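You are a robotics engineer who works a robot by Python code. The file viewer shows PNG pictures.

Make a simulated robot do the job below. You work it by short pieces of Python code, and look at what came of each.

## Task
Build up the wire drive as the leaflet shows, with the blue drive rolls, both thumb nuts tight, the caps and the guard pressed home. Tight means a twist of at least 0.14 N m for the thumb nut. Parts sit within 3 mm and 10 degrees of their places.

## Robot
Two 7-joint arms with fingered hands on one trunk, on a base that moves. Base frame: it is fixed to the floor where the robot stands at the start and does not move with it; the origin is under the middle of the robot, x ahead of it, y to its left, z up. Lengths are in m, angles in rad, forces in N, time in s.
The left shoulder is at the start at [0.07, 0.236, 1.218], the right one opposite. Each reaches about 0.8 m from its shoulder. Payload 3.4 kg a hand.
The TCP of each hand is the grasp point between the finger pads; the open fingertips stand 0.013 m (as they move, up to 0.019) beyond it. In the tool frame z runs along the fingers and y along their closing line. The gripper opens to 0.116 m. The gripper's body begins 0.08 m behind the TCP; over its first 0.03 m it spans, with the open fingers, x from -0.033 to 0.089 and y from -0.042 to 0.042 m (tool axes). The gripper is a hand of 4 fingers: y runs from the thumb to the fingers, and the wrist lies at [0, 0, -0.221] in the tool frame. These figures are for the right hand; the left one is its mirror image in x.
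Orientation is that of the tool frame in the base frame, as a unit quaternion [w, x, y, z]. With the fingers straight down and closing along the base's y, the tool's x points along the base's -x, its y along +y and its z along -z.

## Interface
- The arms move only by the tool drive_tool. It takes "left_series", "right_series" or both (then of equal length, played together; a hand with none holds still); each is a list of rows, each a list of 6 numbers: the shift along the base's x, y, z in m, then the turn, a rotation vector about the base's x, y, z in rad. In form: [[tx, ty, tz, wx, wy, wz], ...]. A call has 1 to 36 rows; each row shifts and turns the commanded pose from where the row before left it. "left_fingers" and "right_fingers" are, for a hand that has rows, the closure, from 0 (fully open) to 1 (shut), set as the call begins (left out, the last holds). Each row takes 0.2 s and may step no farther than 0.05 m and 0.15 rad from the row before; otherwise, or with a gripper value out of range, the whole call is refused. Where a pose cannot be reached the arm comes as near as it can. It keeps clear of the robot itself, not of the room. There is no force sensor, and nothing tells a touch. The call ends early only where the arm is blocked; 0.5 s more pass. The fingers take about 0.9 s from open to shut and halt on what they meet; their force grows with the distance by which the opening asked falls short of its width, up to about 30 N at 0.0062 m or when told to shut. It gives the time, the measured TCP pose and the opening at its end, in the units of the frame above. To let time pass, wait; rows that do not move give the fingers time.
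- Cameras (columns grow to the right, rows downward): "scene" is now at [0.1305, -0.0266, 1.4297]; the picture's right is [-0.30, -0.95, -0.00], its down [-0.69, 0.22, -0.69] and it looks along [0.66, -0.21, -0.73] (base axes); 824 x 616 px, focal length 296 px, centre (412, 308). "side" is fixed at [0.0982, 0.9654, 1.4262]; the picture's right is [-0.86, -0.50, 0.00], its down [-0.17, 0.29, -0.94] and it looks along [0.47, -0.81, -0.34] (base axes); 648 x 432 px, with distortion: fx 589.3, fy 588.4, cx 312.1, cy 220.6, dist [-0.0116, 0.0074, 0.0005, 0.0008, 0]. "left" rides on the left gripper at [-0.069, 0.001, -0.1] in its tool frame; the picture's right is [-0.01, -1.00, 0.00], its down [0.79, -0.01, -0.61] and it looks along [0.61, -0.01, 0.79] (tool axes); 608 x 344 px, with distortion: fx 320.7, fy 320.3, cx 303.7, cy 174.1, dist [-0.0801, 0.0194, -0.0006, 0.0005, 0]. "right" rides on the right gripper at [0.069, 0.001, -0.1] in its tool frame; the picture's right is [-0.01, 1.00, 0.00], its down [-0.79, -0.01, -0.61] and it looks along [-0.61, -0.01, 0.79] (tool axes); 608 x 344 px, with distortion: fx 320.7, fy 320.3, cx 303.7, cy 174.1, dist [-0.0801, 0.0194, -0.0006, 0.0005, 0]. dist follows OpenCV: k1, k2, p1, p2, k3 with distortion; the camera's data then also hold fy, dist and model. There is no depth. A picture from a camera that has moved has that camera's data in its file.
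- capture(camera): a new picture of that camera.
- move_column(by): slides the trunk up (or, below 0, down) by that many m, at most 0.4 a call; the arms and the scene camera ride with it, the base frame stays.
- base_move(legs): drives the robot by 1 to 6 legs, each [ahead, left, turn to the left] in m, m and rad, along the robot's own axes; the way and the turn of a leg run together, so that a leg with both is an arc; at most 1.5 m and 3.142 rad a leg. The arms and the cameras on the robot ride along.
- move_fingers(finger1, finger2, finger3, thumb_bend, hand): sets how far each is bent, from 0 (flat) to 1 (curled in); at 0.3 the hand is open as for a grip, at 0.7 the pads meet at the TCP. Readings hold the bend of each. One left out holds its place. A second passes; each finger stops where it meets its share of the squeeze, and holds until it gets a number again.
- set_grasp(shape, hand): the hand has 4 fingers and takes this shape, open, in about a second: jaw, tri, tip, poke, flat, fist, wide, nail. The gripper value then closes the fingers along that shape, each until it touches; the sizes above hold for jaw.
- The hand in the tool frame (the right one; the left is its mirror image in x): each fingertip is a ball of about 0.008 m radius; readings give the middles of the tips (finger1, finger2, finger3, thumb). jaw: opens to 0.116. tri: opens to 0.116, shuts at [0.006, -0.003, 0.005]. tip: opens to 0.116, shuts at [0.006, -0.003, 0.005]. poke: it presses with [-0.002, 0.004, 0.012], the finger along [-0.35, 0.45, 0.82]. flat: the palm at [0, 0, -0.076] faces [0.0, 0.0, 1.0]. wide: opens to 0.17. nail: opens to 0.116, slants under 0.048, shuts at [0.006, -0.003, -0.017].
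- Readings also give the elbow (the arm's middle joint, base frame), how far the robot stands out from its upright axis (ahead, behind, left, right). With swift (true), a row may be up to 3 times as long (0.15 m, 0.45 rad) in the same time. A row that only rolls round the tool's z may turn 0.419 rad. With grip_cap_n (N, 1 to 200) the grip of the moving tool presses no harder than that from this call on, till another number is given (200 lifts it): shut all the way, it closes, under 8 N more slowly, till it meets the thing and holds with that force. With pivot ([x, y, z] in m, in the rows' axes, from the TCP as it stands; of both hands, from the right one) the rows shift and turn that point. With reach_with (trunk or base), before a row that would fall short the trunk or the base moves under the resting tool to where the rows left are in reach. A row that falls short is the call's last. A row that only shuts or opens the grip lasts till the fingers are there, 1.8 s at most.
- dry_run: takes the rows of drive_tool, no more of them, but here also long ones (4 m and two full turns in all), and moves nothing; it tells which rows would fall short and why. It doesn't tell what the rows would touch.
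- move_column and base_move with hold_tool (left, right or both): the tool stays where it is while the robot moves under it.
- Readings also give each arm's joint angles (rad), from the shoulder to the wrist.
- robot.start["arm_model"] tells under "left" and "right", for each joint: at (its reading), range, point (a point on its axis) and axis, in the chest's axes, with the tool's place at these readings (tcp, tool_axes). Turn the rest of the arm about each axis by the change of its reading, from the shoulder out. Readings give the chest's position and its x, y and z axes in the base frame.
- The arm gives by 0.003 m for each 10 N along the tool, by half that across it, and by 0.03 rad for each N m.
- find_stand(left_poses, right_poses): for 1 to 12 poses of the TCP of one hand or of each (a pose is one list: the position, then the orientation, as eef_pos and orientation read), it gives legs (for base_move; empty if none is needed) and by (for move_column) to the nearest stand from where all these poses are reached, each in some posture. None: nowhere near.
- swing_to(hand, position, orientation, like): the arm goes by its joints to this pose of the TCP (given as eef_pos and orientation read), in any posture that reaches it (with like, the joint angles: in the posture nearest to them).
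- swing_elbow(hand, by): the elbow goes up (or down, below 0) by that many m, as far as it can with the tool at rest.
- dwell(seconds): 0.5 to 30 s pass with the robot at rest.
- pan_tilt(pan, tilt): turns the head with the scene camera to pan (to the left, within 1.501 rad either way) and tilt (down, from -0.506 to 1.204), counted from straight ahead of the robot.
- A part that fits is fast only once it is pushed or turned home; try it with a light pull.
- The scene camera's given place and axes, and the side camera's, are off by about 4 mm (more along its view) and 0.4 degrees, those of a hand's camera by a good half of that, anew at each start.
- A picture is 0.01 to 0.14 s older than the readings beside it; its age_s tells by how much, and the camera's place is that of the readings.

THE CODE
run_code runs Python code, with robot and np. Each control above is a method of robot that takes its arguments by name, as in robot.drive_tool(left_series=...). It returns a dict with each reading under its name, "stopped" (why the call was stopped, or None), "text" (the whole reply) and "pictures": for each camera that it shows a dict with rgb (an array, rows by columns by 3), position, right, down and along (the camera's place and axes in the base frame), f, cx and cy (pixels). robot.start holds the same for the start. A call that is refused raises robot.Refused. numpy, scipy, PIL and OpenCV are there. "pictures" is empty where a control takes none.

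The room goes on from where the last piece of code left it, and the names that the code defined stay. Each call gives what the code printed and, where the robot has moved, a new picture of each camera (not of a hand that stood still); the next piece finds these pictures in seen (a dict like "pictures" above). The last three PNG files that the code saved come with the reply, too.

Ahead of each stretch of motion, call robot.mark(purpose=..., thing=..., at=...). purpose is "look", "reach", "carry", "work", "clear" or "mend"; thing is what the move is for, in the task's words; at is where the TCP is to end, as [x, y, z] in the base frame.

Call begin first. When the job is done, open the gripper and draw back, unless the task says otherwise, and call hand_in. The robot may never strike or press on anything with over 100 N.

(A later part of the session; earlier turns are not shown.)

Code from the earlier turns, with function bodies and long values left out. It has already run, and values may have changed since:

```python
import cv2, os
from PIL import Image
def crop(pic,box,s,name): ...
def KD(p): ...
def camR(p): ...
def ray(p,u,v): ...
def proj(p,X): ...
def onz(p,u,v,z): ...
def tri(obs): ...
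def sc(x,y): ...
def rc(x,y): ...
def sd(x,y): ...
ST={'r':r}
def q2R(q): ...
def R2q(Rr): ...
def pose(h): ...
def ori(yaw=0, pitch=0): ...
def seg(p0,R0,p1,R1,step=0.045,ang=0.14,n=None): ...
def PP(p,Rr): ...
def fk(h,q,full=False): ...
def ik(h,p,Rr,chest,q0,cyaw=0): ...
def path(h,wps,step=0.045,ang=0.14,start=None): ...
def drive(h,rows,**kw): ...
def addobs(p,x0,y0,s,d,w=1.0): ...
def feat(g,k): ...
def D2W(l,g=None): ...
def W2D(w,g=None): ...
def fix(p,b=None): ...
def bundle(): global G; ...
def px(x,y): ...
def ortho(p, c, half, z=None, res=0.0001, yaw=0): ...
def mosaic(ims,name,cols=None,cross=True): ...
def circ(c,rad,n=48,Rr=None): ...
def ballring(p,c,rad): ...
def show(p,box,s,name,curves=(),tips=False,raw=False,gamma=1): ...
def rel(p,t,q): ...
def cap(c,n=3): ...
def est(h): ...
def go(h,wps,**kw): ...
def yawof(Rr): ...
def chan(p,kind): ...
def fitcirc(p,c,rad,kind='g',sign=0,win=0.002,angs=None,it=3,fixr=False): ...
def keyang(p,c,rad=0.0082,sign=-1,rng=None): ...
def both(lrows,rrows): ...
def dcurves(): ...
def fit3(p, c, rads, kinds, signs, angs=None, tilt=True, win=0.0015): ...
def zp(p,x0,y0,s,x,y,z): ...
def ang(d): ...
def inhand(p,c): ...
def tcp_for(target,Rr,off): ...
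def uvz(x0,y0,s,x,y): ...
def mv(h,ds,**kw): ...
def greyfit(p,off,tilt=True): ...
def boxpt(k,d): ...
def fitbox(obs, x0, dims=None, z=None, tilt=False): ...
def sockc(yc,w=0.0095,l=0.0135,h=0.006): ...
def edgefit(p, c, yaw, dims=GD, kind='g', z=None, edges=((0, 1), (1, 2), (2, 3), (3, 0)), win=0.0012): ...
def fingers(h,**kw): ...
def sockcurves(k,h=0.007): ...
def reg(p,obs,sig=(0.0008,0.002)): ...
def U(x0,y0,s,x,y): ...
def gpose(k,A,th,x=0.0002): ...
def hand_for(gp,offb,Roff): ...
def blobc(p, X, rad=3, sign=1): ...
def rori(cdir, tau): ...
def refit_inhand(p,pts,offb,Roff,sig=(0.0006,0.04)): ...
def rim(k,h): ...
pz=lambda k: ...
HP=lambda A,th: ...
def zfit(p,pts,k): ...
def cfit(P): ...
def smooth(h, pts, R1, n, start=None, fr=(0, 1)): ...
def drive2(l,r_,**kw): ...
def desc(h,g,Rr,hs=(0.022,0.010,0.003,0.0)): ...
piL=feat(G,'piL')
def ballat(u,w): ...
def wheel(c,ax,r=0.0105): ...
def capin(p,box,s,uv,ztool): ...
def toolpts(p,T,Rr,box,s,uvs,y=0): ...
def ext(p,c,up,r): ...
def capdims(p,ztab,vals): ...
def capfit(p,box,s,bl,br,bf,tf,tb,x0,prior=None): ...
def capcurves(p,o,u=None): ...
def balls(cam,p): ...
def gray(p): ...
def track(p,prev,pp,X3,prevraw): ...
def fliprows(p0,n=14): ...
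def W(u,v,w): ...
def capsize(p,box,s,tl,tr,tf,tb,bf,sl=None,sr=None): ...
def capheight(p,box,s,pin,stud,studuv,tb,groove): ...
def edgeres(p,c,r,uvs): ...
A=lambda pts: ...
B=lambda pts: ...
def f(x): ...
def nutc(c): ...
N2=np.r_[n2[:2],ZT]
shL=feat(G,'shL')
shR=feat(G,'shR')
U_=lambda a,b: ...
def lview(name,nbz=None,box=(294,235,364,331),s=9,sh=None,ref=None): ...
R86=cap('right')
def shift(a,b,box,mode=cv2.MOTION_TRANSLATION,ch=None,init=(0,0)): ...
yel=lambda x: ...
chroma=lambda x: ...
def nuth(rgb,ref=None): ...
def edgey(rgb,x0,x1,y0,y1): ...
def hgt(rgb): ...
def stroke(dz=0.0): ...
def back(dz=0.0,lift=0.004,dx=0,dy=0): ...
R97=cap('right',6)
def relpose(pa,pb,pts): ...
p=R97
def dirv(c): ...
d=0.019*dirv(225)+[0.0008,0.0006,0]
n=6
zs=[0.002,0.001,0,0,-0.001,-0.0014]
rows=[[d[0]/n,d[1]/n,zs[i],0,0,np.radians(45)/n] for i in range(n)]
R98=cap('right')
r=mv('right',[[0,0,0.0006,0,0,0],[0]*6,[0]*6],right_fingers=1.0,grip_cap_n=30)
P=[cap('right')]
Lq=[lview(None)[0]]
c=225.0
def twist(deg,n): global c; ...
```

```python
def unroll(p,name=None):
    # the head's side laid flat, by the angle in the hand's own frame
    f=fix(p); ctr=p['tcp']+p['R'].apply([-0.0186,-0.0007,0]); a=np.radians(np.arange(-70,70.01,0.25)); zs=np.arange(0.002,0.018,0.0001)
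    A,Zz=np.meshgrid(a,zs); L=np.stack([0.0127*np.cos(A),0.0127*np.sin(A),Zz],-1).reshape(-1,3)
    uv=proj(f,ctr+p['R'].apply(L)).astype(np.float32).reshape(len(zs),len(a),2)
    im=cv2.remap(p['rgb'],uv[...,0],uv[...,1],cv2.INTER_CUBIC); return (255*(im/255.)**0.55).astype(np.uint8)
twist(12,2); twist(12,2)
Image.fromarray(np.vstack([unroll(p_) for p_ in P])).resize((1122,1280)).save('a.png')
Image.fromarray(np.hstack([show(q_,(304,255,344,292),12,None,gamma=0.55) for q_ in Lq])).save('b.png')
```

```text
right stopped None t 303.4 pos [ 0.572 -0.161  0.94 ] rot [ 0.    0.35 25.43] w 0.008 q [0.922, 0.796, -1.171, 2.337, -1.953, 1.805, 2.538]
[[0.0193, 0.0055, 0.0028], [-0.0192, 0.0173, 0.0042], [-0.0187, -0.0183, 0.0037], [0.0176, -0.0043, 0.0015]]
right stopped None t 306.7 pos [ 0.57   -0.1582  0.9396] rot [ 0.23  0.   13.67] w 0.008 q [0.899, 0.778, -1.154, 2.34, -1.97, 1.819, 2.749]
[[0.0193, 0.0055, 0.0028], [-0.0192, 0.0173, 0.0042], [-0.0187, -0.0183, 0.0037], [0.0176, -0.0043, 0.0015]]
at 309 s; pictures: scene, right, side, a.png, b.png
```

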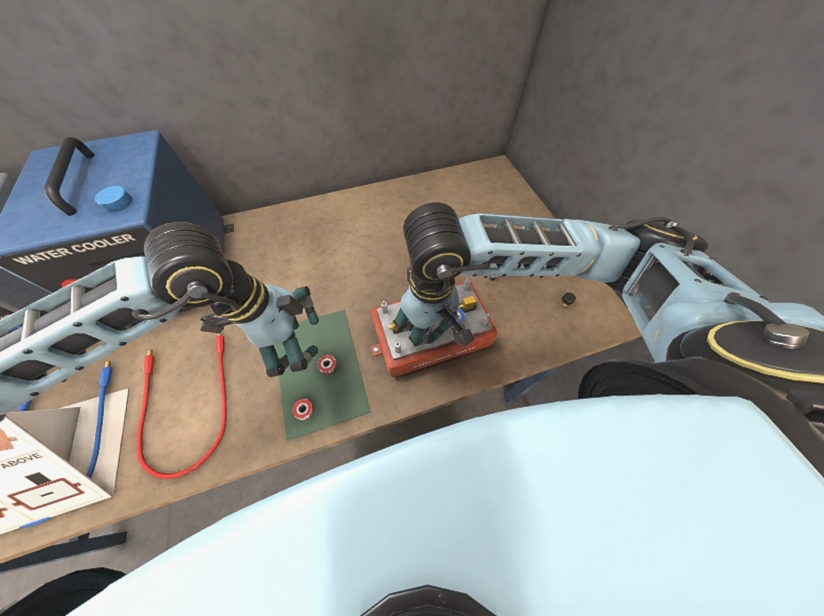

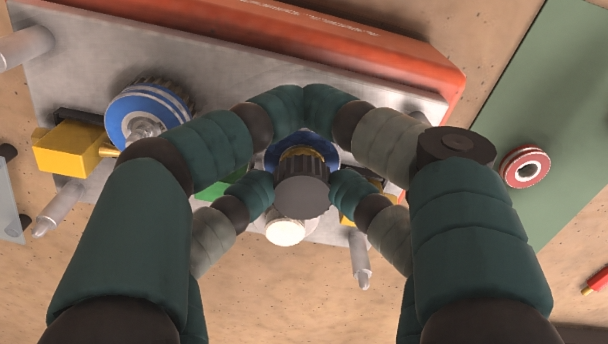

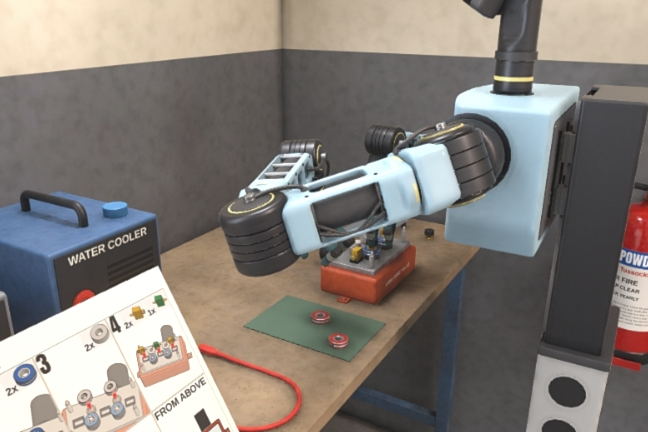

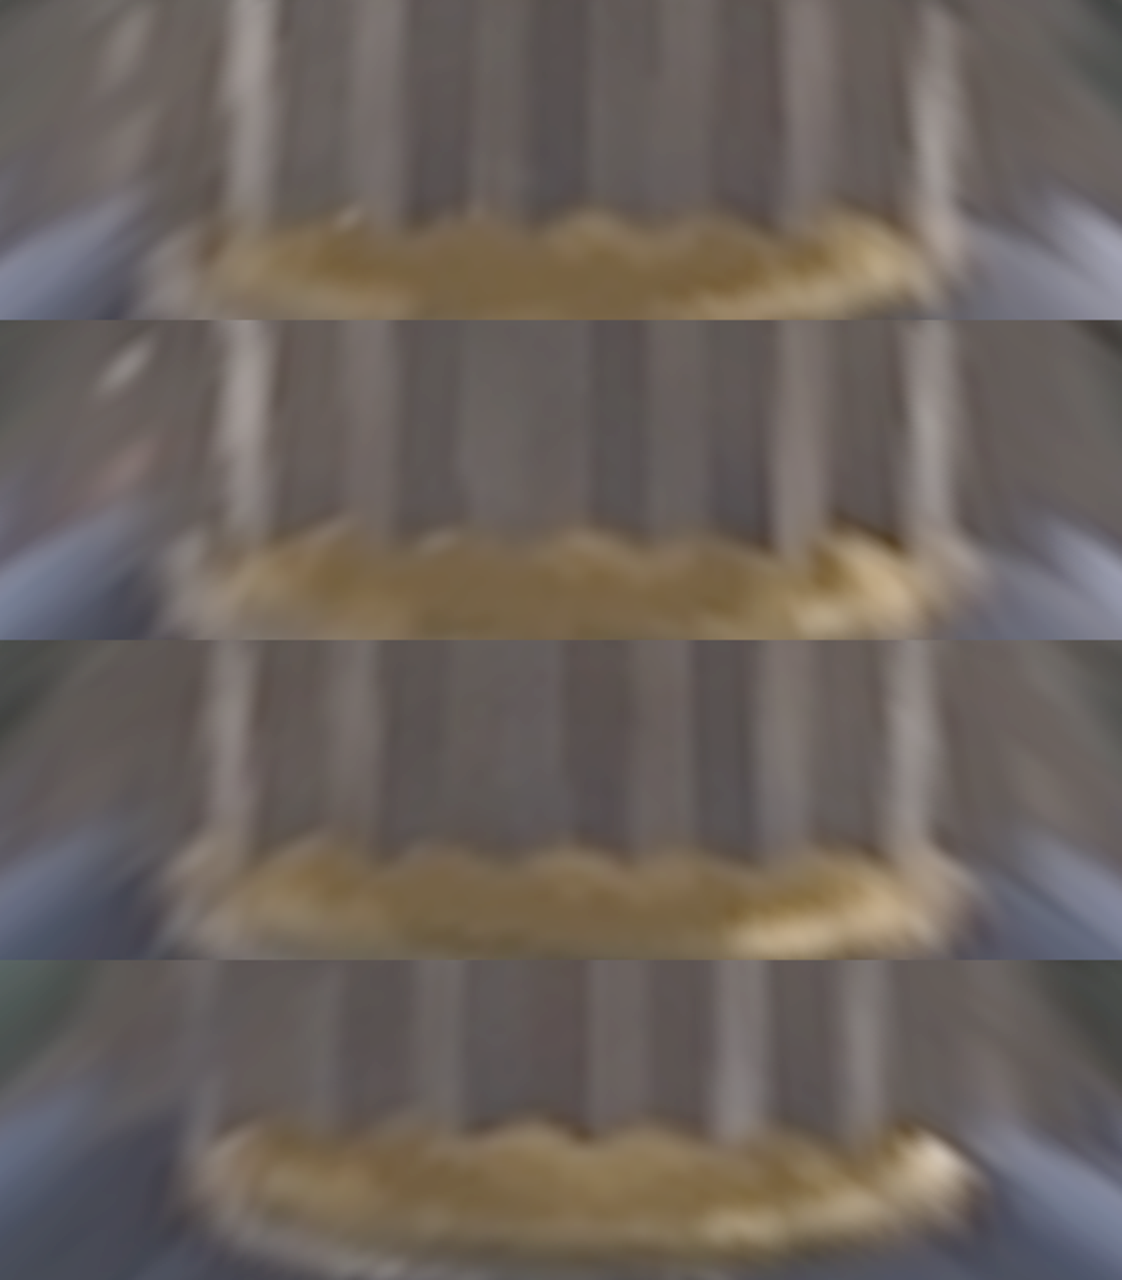

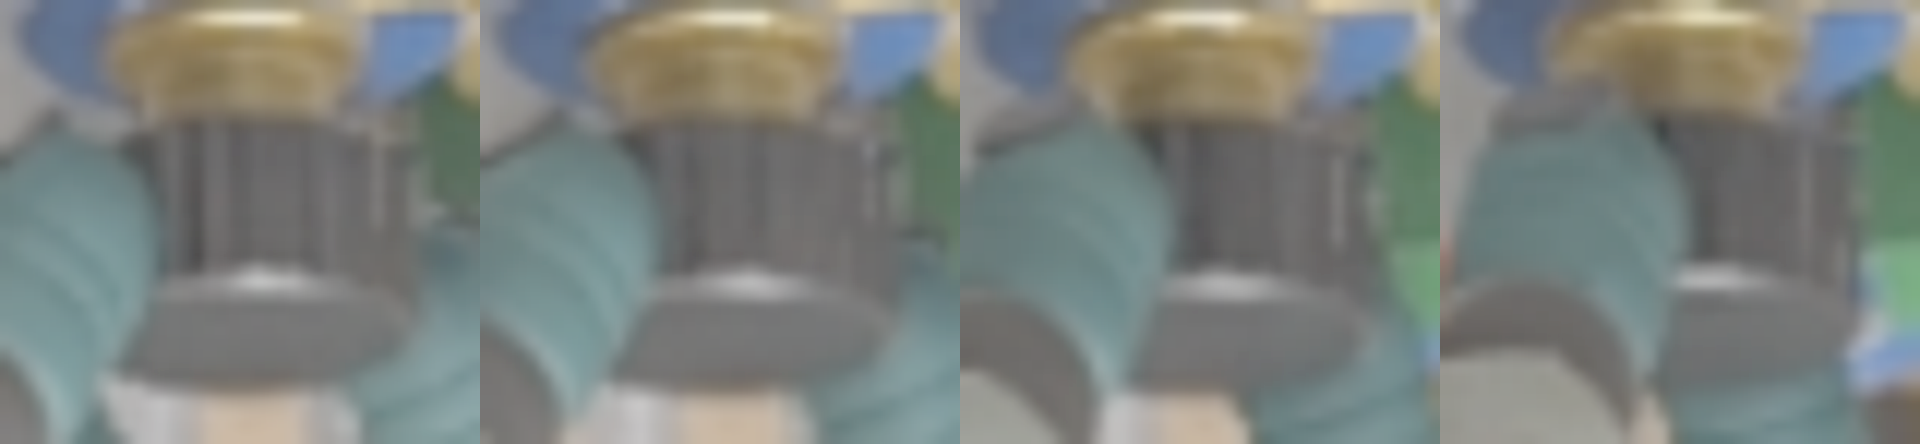

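```python
pv=-0.019*dirv(c)-0.0005*dirv(c-90); dd=-0.0006*dirv(c-5)
r=mv('right',[[dd[0],dd[1],0,0,0,-np.radians(5)]]*2,pivot=list(map(float,pv))); c-=10
P.append(cap('right')); print(r['right_fingertips'])
robot.mark(purpose="clear",thing="first thumb nut",at=[0.5715,-0.1545,0.94])
r=mv('right',[[0]*6],right_fingers=0.72)
P.append(cap('right'))
Image.fromarray(np.vstack([unroll(p_) for p_ in P[-3:]])).resize((1122,960)).save('a.png')
Image.fromarray(np.vstack([show(p_,(0,0,608,344),2,None,gamma=0.8) for p_ in P[-2:]])).save('b.png')
```

```text
right stopped None t 311.8 pos [ 0.5698 -0.1536  0.9403] rot [-0.11  0.23  3.78] w 0.008 q [0.885, 0.752, -1.143, 2.33, -1.981, 1.841, 2.922]
[[0.0193, 0.0055, 0.0028], [-0.0192, 0.0173, 0.0042], [-0.0187, -0.0183, 0.0037], [0.0176, -0.0043, 0.0015]]
right stopped None t 314.2 pos [ 0.5728 -0.1534  0.9408] rot [-0.11 -0.23  3.32] w 0.0342 q [0.887, 0.752, -1.138, 2.332, -1.983, 1.843, 2.932]
at 314 s; pictures: scene, right, side, a.png, b.png
```

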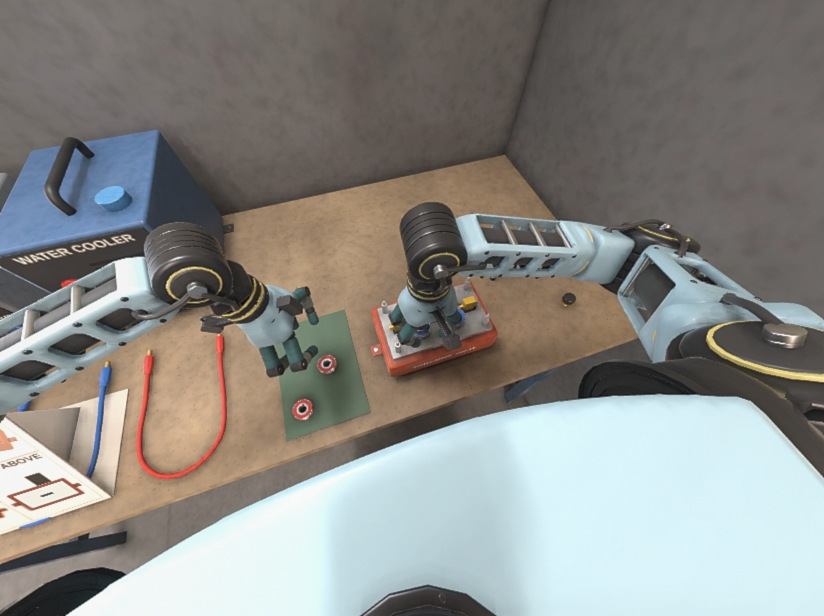

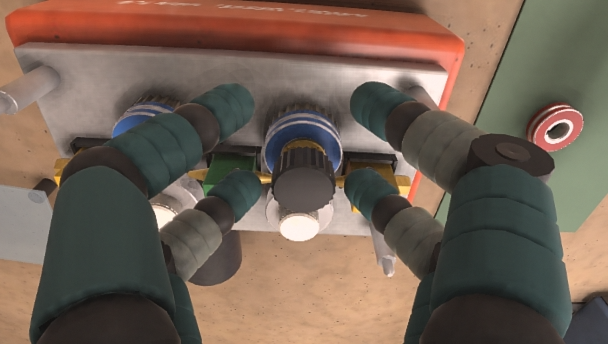

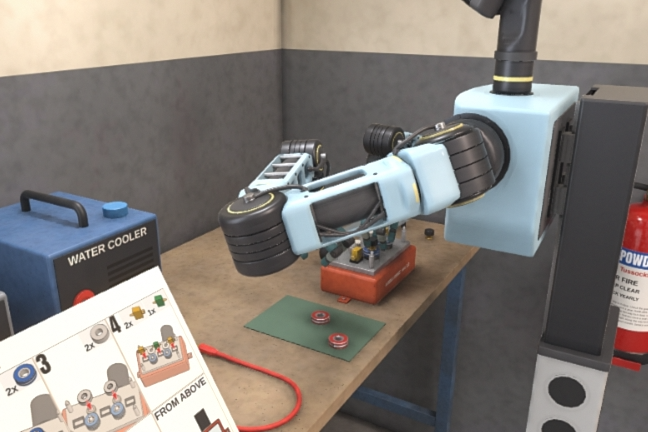

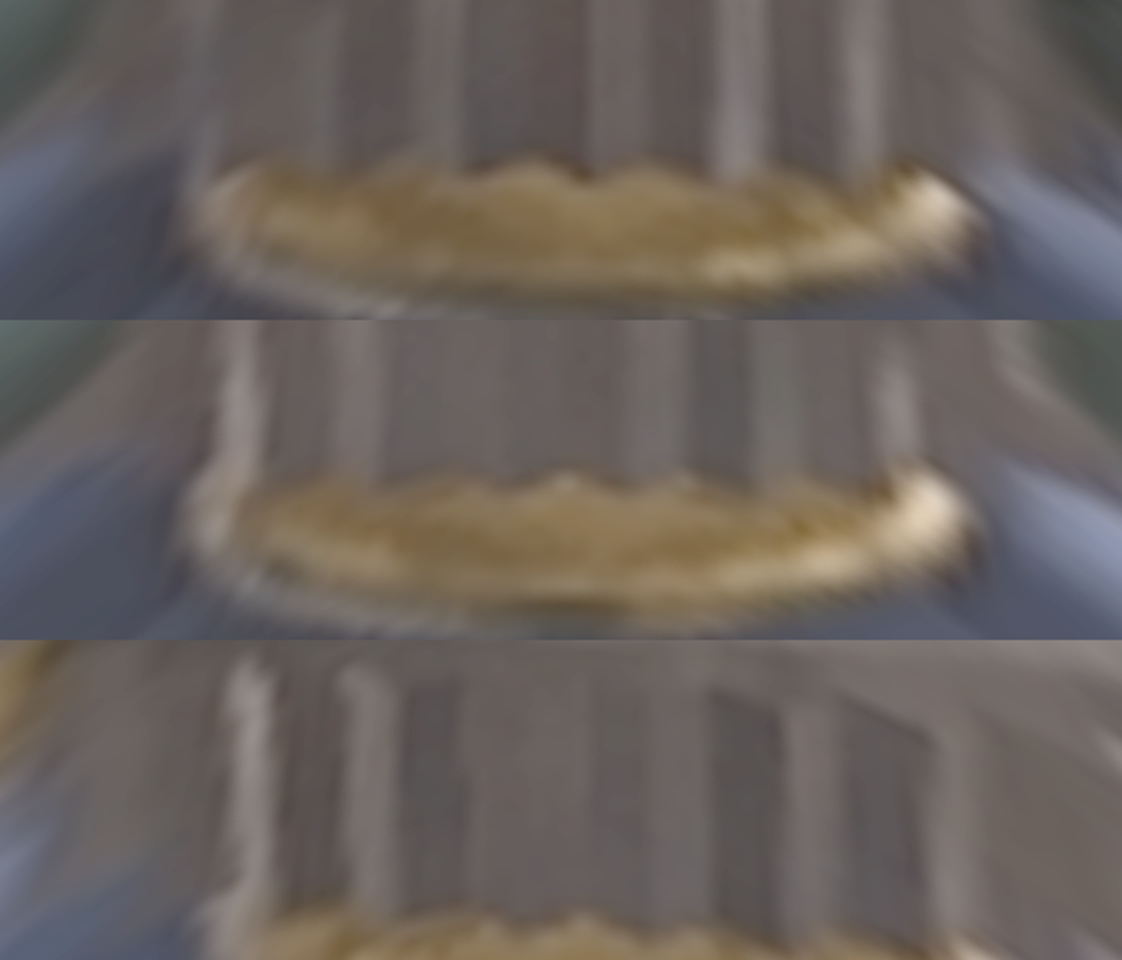

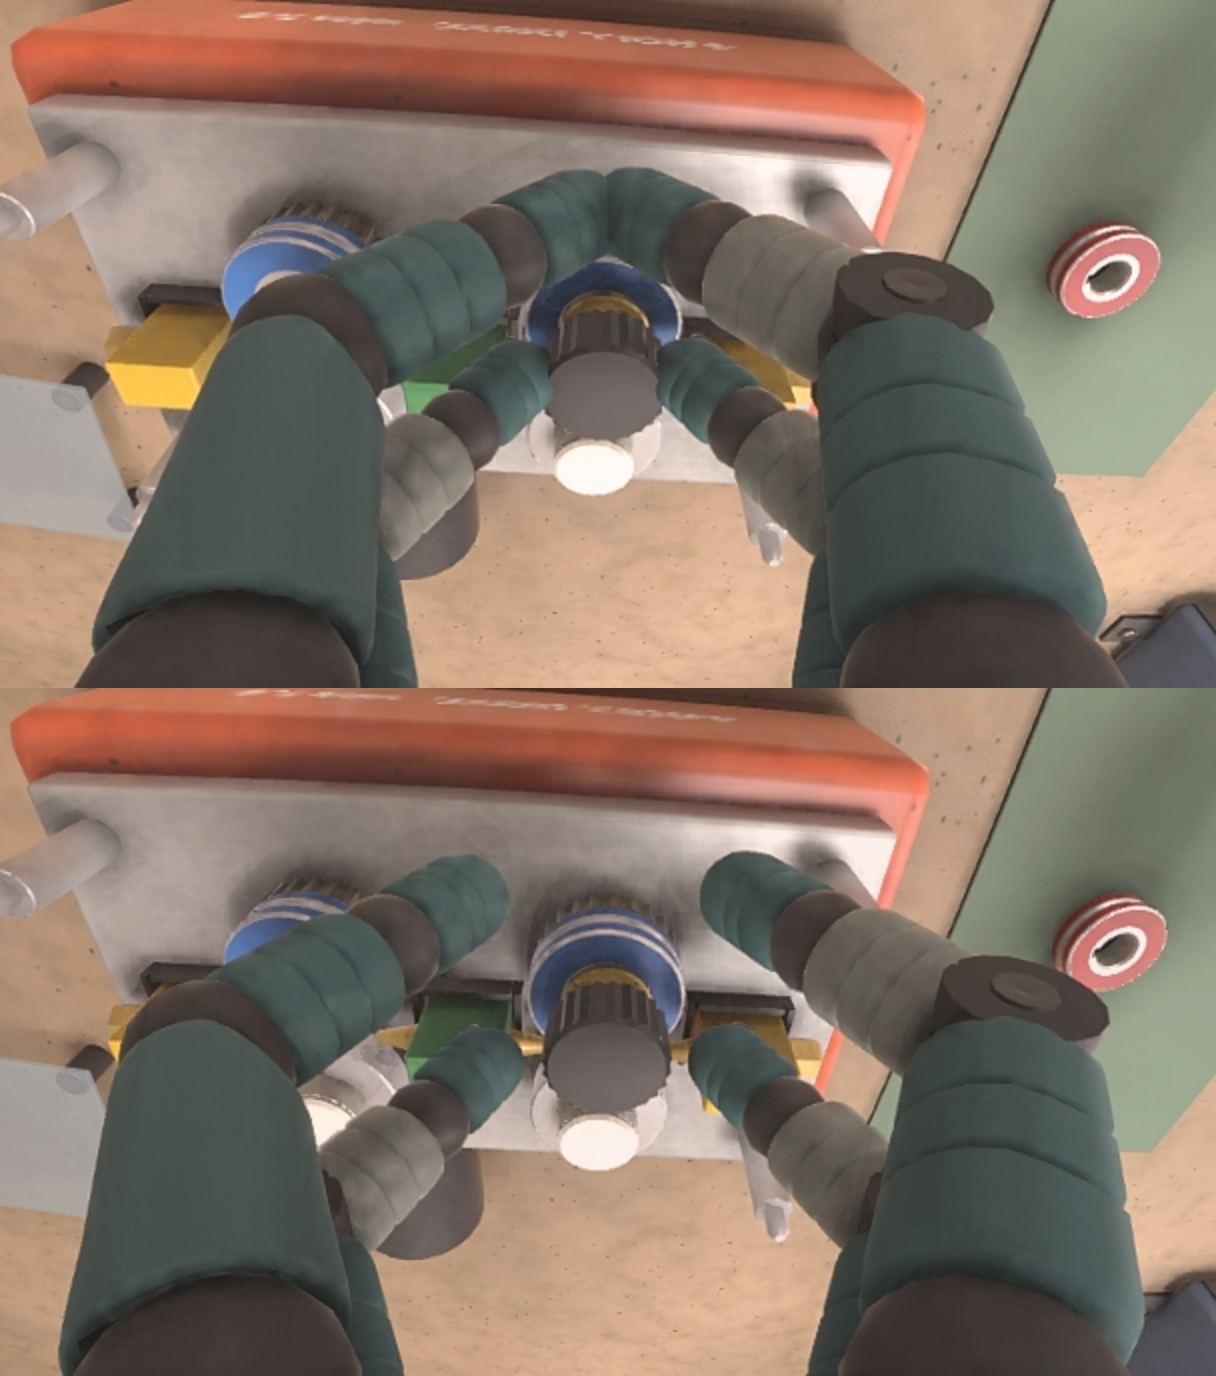

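```python
pts=[(17,52,0.8944),(444,80,0.8944),(552,137,0.833),(560,152,0.833),(572,236,0.822),(70,150,0.905),(385,278,0.9335),(36,198,0.846),(50,184,0.83),(125,8,0.85),(360,24,0.85),(220,14,0.85),(297,236,0.9255),(12,106,0.926),(485,25,0.8215),(490,35,0.8215),(300,300,0.8215),(370,300,0.8215),(199,49,0.878),(54,165,0.915)]
relpose(P[-2],P[-1],pts)
print(ST['r']['right_joint angles'],ST['r']['right_elbow'])
S99=cap('scene'); show(S99,(470,220,620,330),8,'a.png',gamma=0.8,curves=[circ(N2+[0,0,0.0235],0.013)])
```

```text
shift mm [ 3.02 -0.42  1.26] rot deg [ 0.055 -0.351 -0.591] +- [0.019 0.02  0.012]
[[  0.19   0.07  -0.13  -0.03  85.62  -0.18 -11.74  -0.04   0.5  -99.54 -28.84  84.18   0.29   0.05   0.28  -0.01   0.05  -0.16   0.03 -11.5 ]
 [ -0.13  -0.09   0.09   0.11 -40.97   0.48  -4.88  -0.03   0.7   -4.41  -2.49  34.85   0.16   0.04   0.1    0.02  -0.06   0.03   0.3   -0.64]]
[0.887, 0.752, -1.138, 2.332, -1.983, 1.843, 2.932] [0.4959, -0.4436, 1.0933]
at 314 s; pictures: a.png
```

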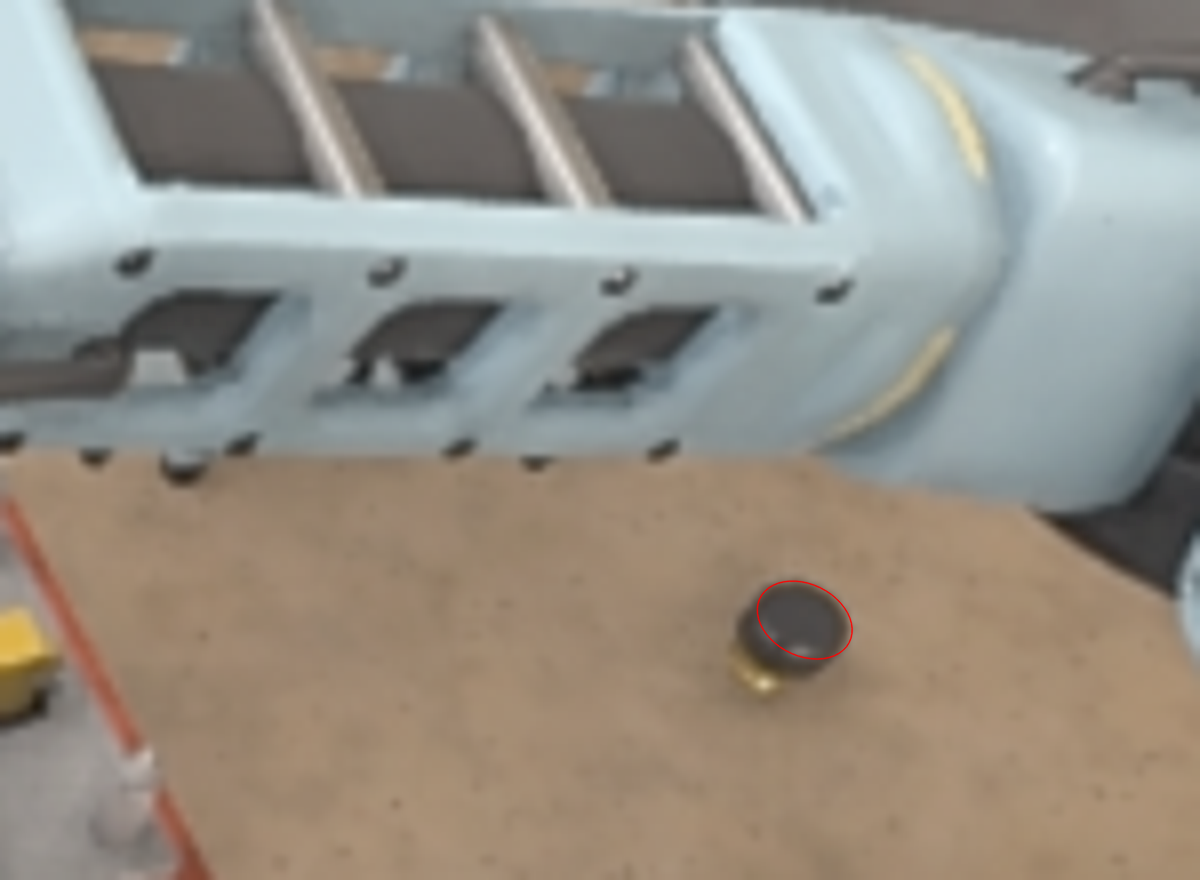

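```python
def smooth2(h,pts,dyaw,n,start=None,fr=(0,1),ease=0.45):
    # as smooth, but with a turn about the vertical of any size
    from scipy.interpolate import CubicSpline
    p0,R0=start if start else est(h)
    P_=np.array([p0]+[np.array(p,float) for p in pts]); d=np.r_[0,np.cumsum(np.linalg.norm(np.diff(P_,axis=0),axis=1))]
    cs=CubicSpline(d/d[-1],P_,bc_type='natural'); u=np.linspace(0,1,n+1); s_=(1-ease)*u+ease*(1-np.cos(np.pi*u))/2
    Q=cs(s_); a=np.clip((u-fr[0])/(fr[1]-fr[0]),0,1)
    rows=[list(map(float,np.r_[Q[i+1]-Q[i],0,0,np.radians(dyaw)*(a[i+1]-a[i])])) for i in range(n)]
    print(h,'max step',max(np.linalg.norm(r[:3]) for r in rows),max(np.linalg.norm(r[3:]) for r in rows))
    return rows,Q
p0,R0_=est('right'); print(p0)
hov=N2+[0,0,0.0235+0.055]
rows,Q=smooth2('right',[p0+[0,-0.002,0.025],[0.574,-0.20,0.992],[0.576,-0.36,0.985],[0.5775,-0.49,0.935],hov],157,21,fr=(2/21,1))
print(np.round(Q,3))
print(robot.dry_run(right_series=rows)['text'][:600])
```

```text
[ 0.5729 -0.1542  0.9411]
right max step 0.025684348791018077 0.14421931187532105
[[ 0.573 -0.154  0.941]
 [ 0.573 -0.154  0.954]
 [ 0.573 -0.157  0.967]
 [ 0.573 -0.166  0.978]
 [ 0.574 -0.183  0.987]
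 [ 0.574 -0.204  0.993]
 [ 0.575 -0.227  0.997]
 [ 0.575 -0.249  0.999]
 [ 0.575 -0.273  0.998]
 [ 0.575 -0.296  0.996]
 [ 0.576 -0.321  0.992]
 [ 0.576 -0.345  0.988]
 [ 0.576 -0.37   0.983]
 [ 0.576 -0.396  0.978]
 [ 0.577 -0.42   0.973]
 [ 0.577 -0.442  0.965]
 [ 0.577 -0.461  0.957]
 [ 0.577 -0.477  0.946]
 [ 0.578 -0.49   0.935]
 [ 0.578 -0.5    0.922]
 [ 0.578 -0.508  0.911]
 [ 0.578 -0.514  0.9  ]]
every row is in reach
right fingertips at the last pose, as now bent (base frame): [[0.587, -0.543, 0.895], [0.551, -0.531, 0.895], [0.568, -0.484, 0.895], [0.603, -0.498, 0.895]]
at 314 s; pictures: scene, side
```

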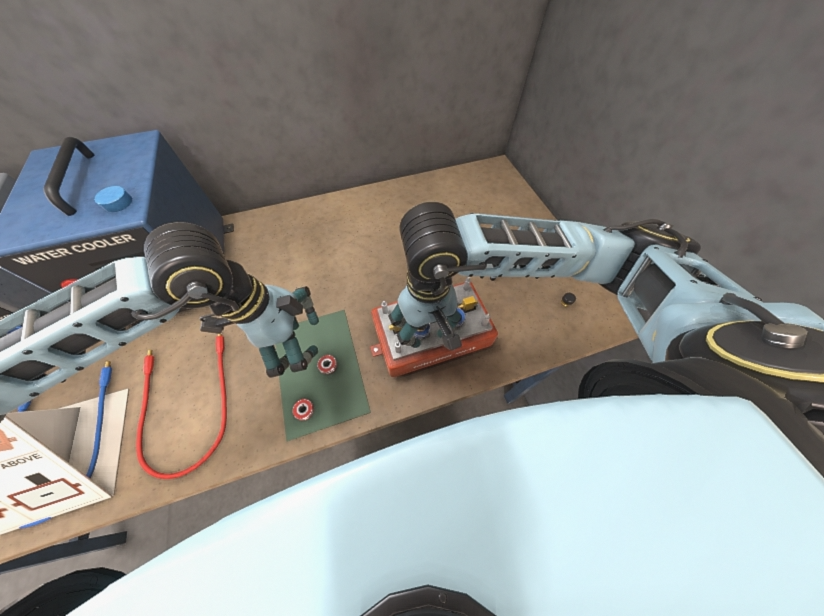

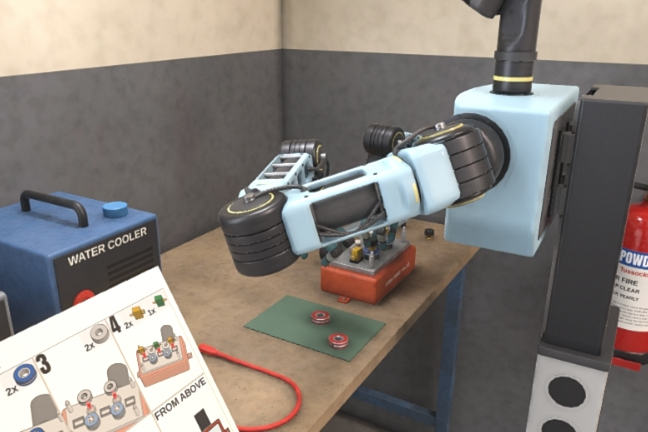

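```python
robot.mark(purpose="reach",thing="second thumb nut",at=list(N2+[0,0,0.0235]))
r=drive('right',rows); print(r['right_elbow'])
R100=cap('right'); print(R100['tcp'])
show(R100,(240,30,370,160),7,'a.png',gamma=0.7,curves=[circ(N2+[0,0,0.0235],0.0125),circ(N2,0.0105),circ(N2+[0,0,0.0105],0.013)])
q,im=lview('b.png',box=(270,200,380,331),s=8)
```

```text
right stopped None t 319.8 pos [ 0.5776 -0.514   0.8998] rot [ -0.    -0.   160.19] w 0.0342 q [0.81, 1.81, -1.236, 2.002, -1.59, 1.126, -0.993]
[0.3017, -0.5496, 1.2534]
[ 0.5783 -0.5137  0.8995]
at 320 s; pictures: scene, right, side, a.png, b.png
```

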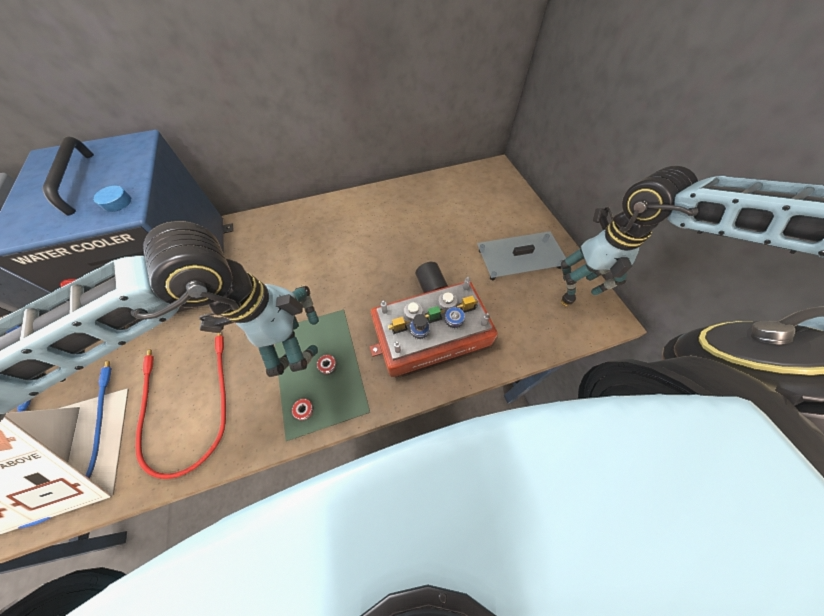

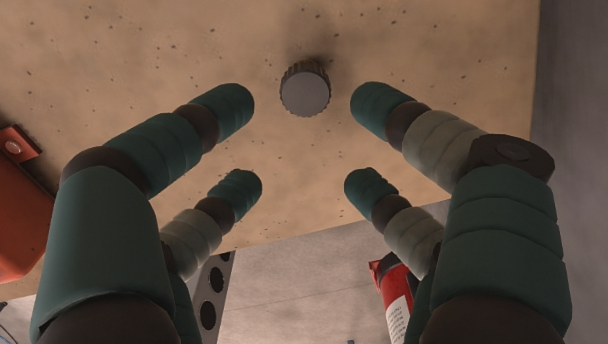

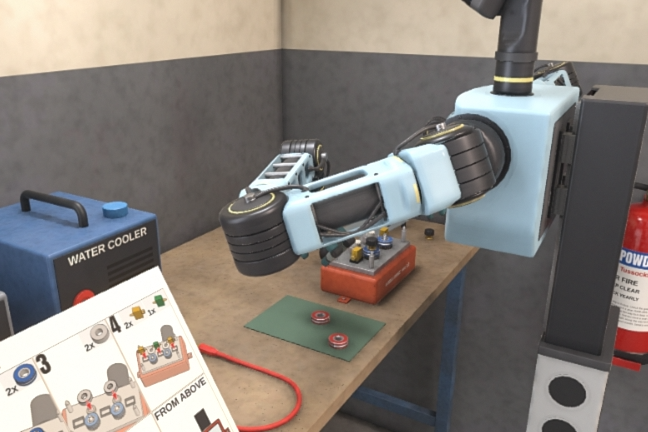

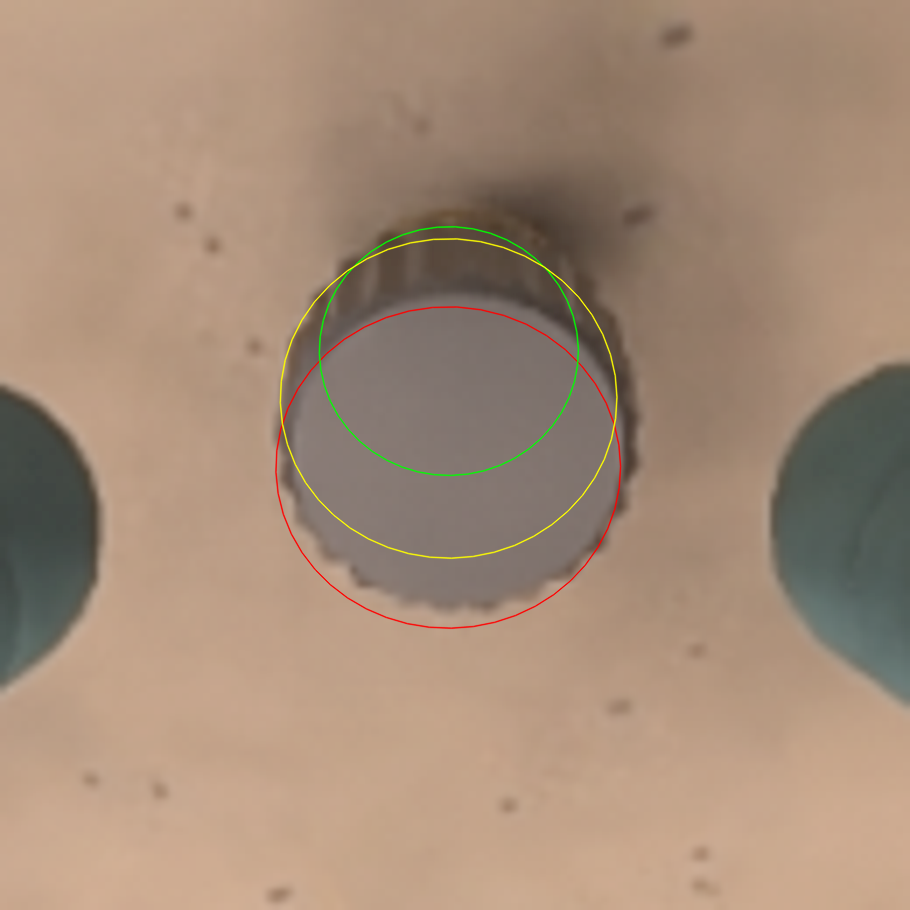

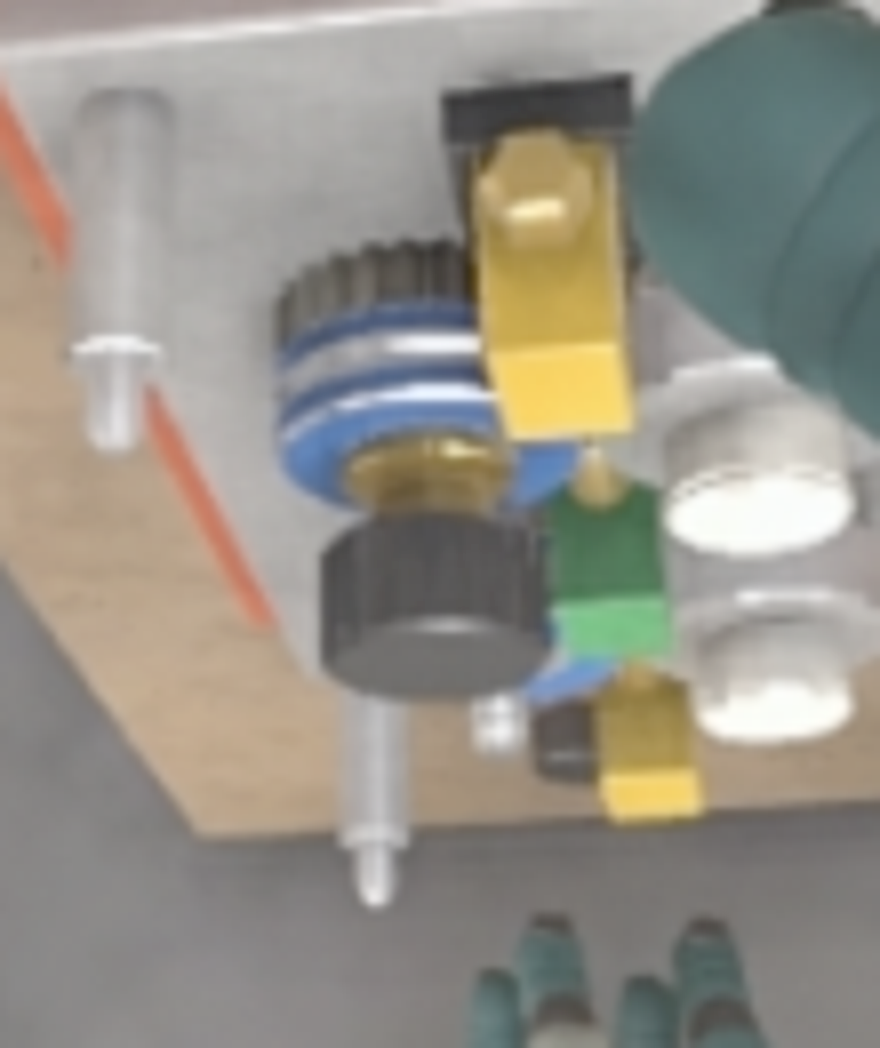

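```python
S100=cap('scene',6)
a=zp(fix(R100),240,30,7,457.5,450,N2[2]+0.0235); b=zp(fix(R100),240,30,7,448.5,467.5,N2[2]+0.0235); print(a,b)
N2b=N2+(a-b); print(N2b)
Rn2=rori(340,0)
rows=desc('right',N2b+[0,0,0.0235],Rn2,hs=(0.034,0.017,0.006,0.0))
r=drive('right',rows)
R101=cap('right'); print(R101['tcp'])
a1=show(R101,(220,60,400,240),5,None,gamma=0.7,curves=[circ(R101['tcp']+[0,0,0.0],0.0128)])
Image.fromarray(a1).save('a.png')
```

```text
[ 0.5781 -0.515   0.845 ] [ 0.5771 -0.514   0.845 ]
[ 0.5787 -0.515   0.8215]
right stopped None t 321.1 pos [ 0.5794 -0.5137  0.8441] rot [ -0.    -0.   160.19] w 0.0342 q [0.735, 1.709, -1.304, 1.913, -1.669, 1.004, -0.972]
[ 0.5797 -0.5142  0.8444]
at 321 s; pictures: scene, right, side, a.png
```

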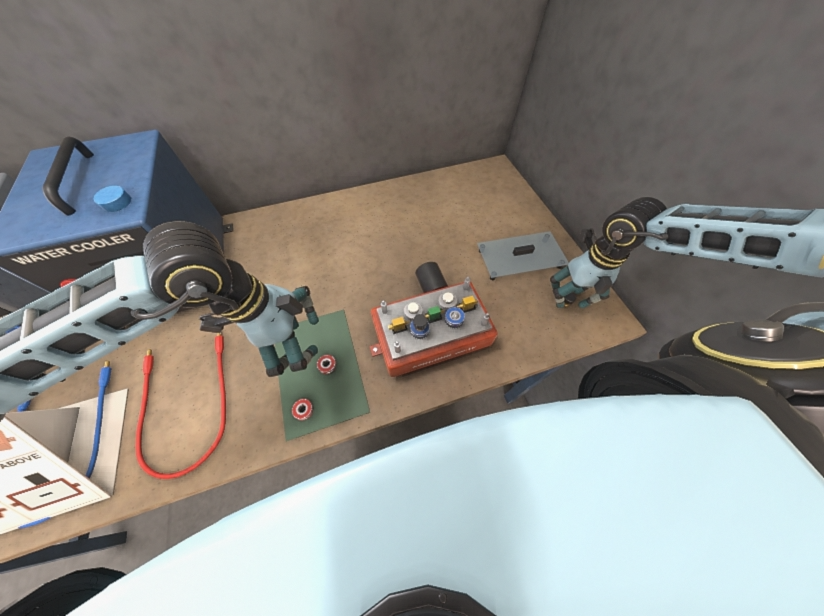

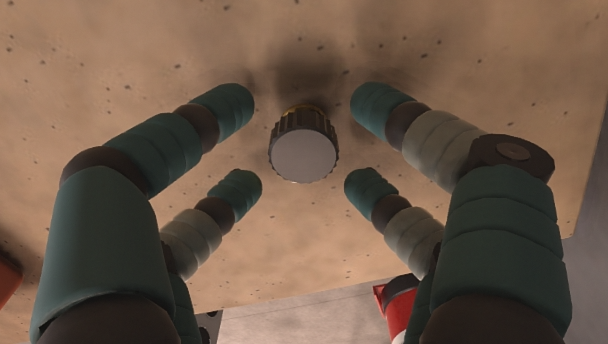

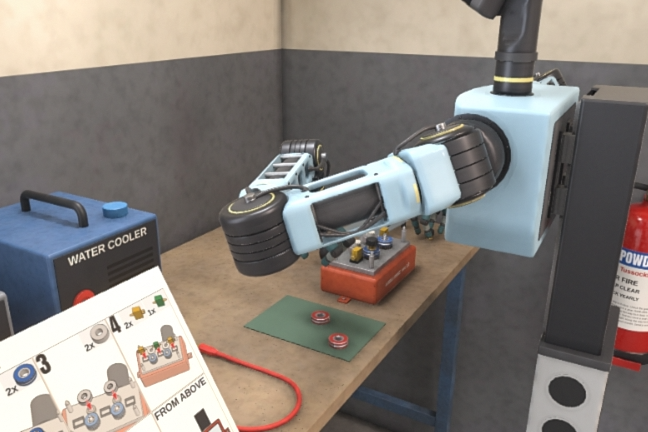

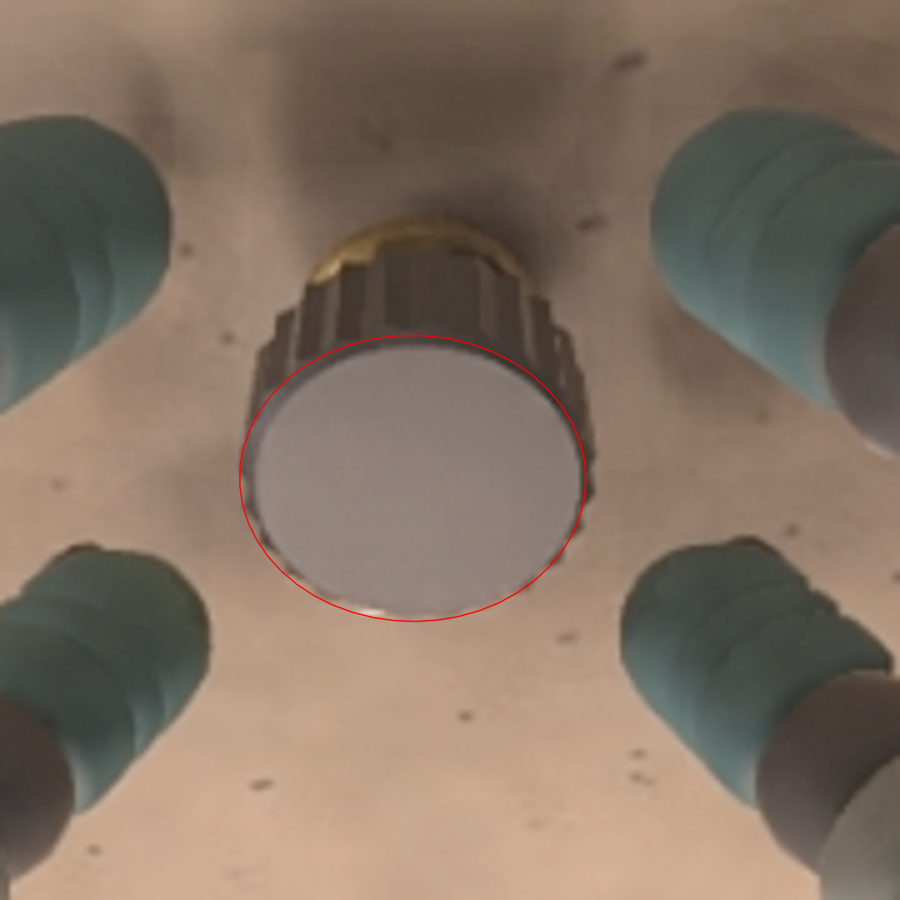

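```python
r=mv('right',[[0]*6],right_fingers=1.0,grip_cap_n=30); print(r['right_fingertips'])
robot.mark(purpose="carry",thing="second thumb nut to the right stud",at=[float(shR[0]),float(shR[1]),0.944])
r=mv('right',[[0,0,0.005],[0,0,0.01]]); print(r['right_fingertips'])
R102=cap('right'); print(R102['tcp'])
Image.fromarray(np.hstack([show(p_,(220,60,400,240),5,None,gamma=0.7,curves=[circ(p_['tcp']+[0,0,0.0],0.0128)]) for p_ in (R86,R102)])).save('a.png')
S102=cap('scene',6); show(S102,(540,265,610,325),14,'b.png',gamma=0.7)
```

```text
right stopped None t 323.1 pos [ 0.5767 -0.5153  0.8463] rot [ -0.    -0.   160.19] w 0.0003 q [0.735, 1.709, -1.302, 1.911, -1.667, 1.004, -0.974]
[[0.0192, 0.0061, 0.0025], [-0.0193, 0.0029, 0.0026], [-0.0183, -0.0055, 0.002], [0.0186, -0.0036, 0.003]]
right stopped None t 324.0 pos [ 0.5782 -0.5165  0.8605] rot [ -0.    -0.   160.19] w 0.0002 q [0.749, 1.737, -1.279, 1.932, -1.644, 1.037, -0.983]
[[0.0192, 0.0061, 0.0025], [-0.0193, 0.0029, 0.0026], [-0.0183, -0.0055, 0.002], [0.0186, -0.0036, 0.003]]
[ 0.5792 -0.5163  0.8603]
at 324 s; pictures: scene, right, side, a.png, b.png
```

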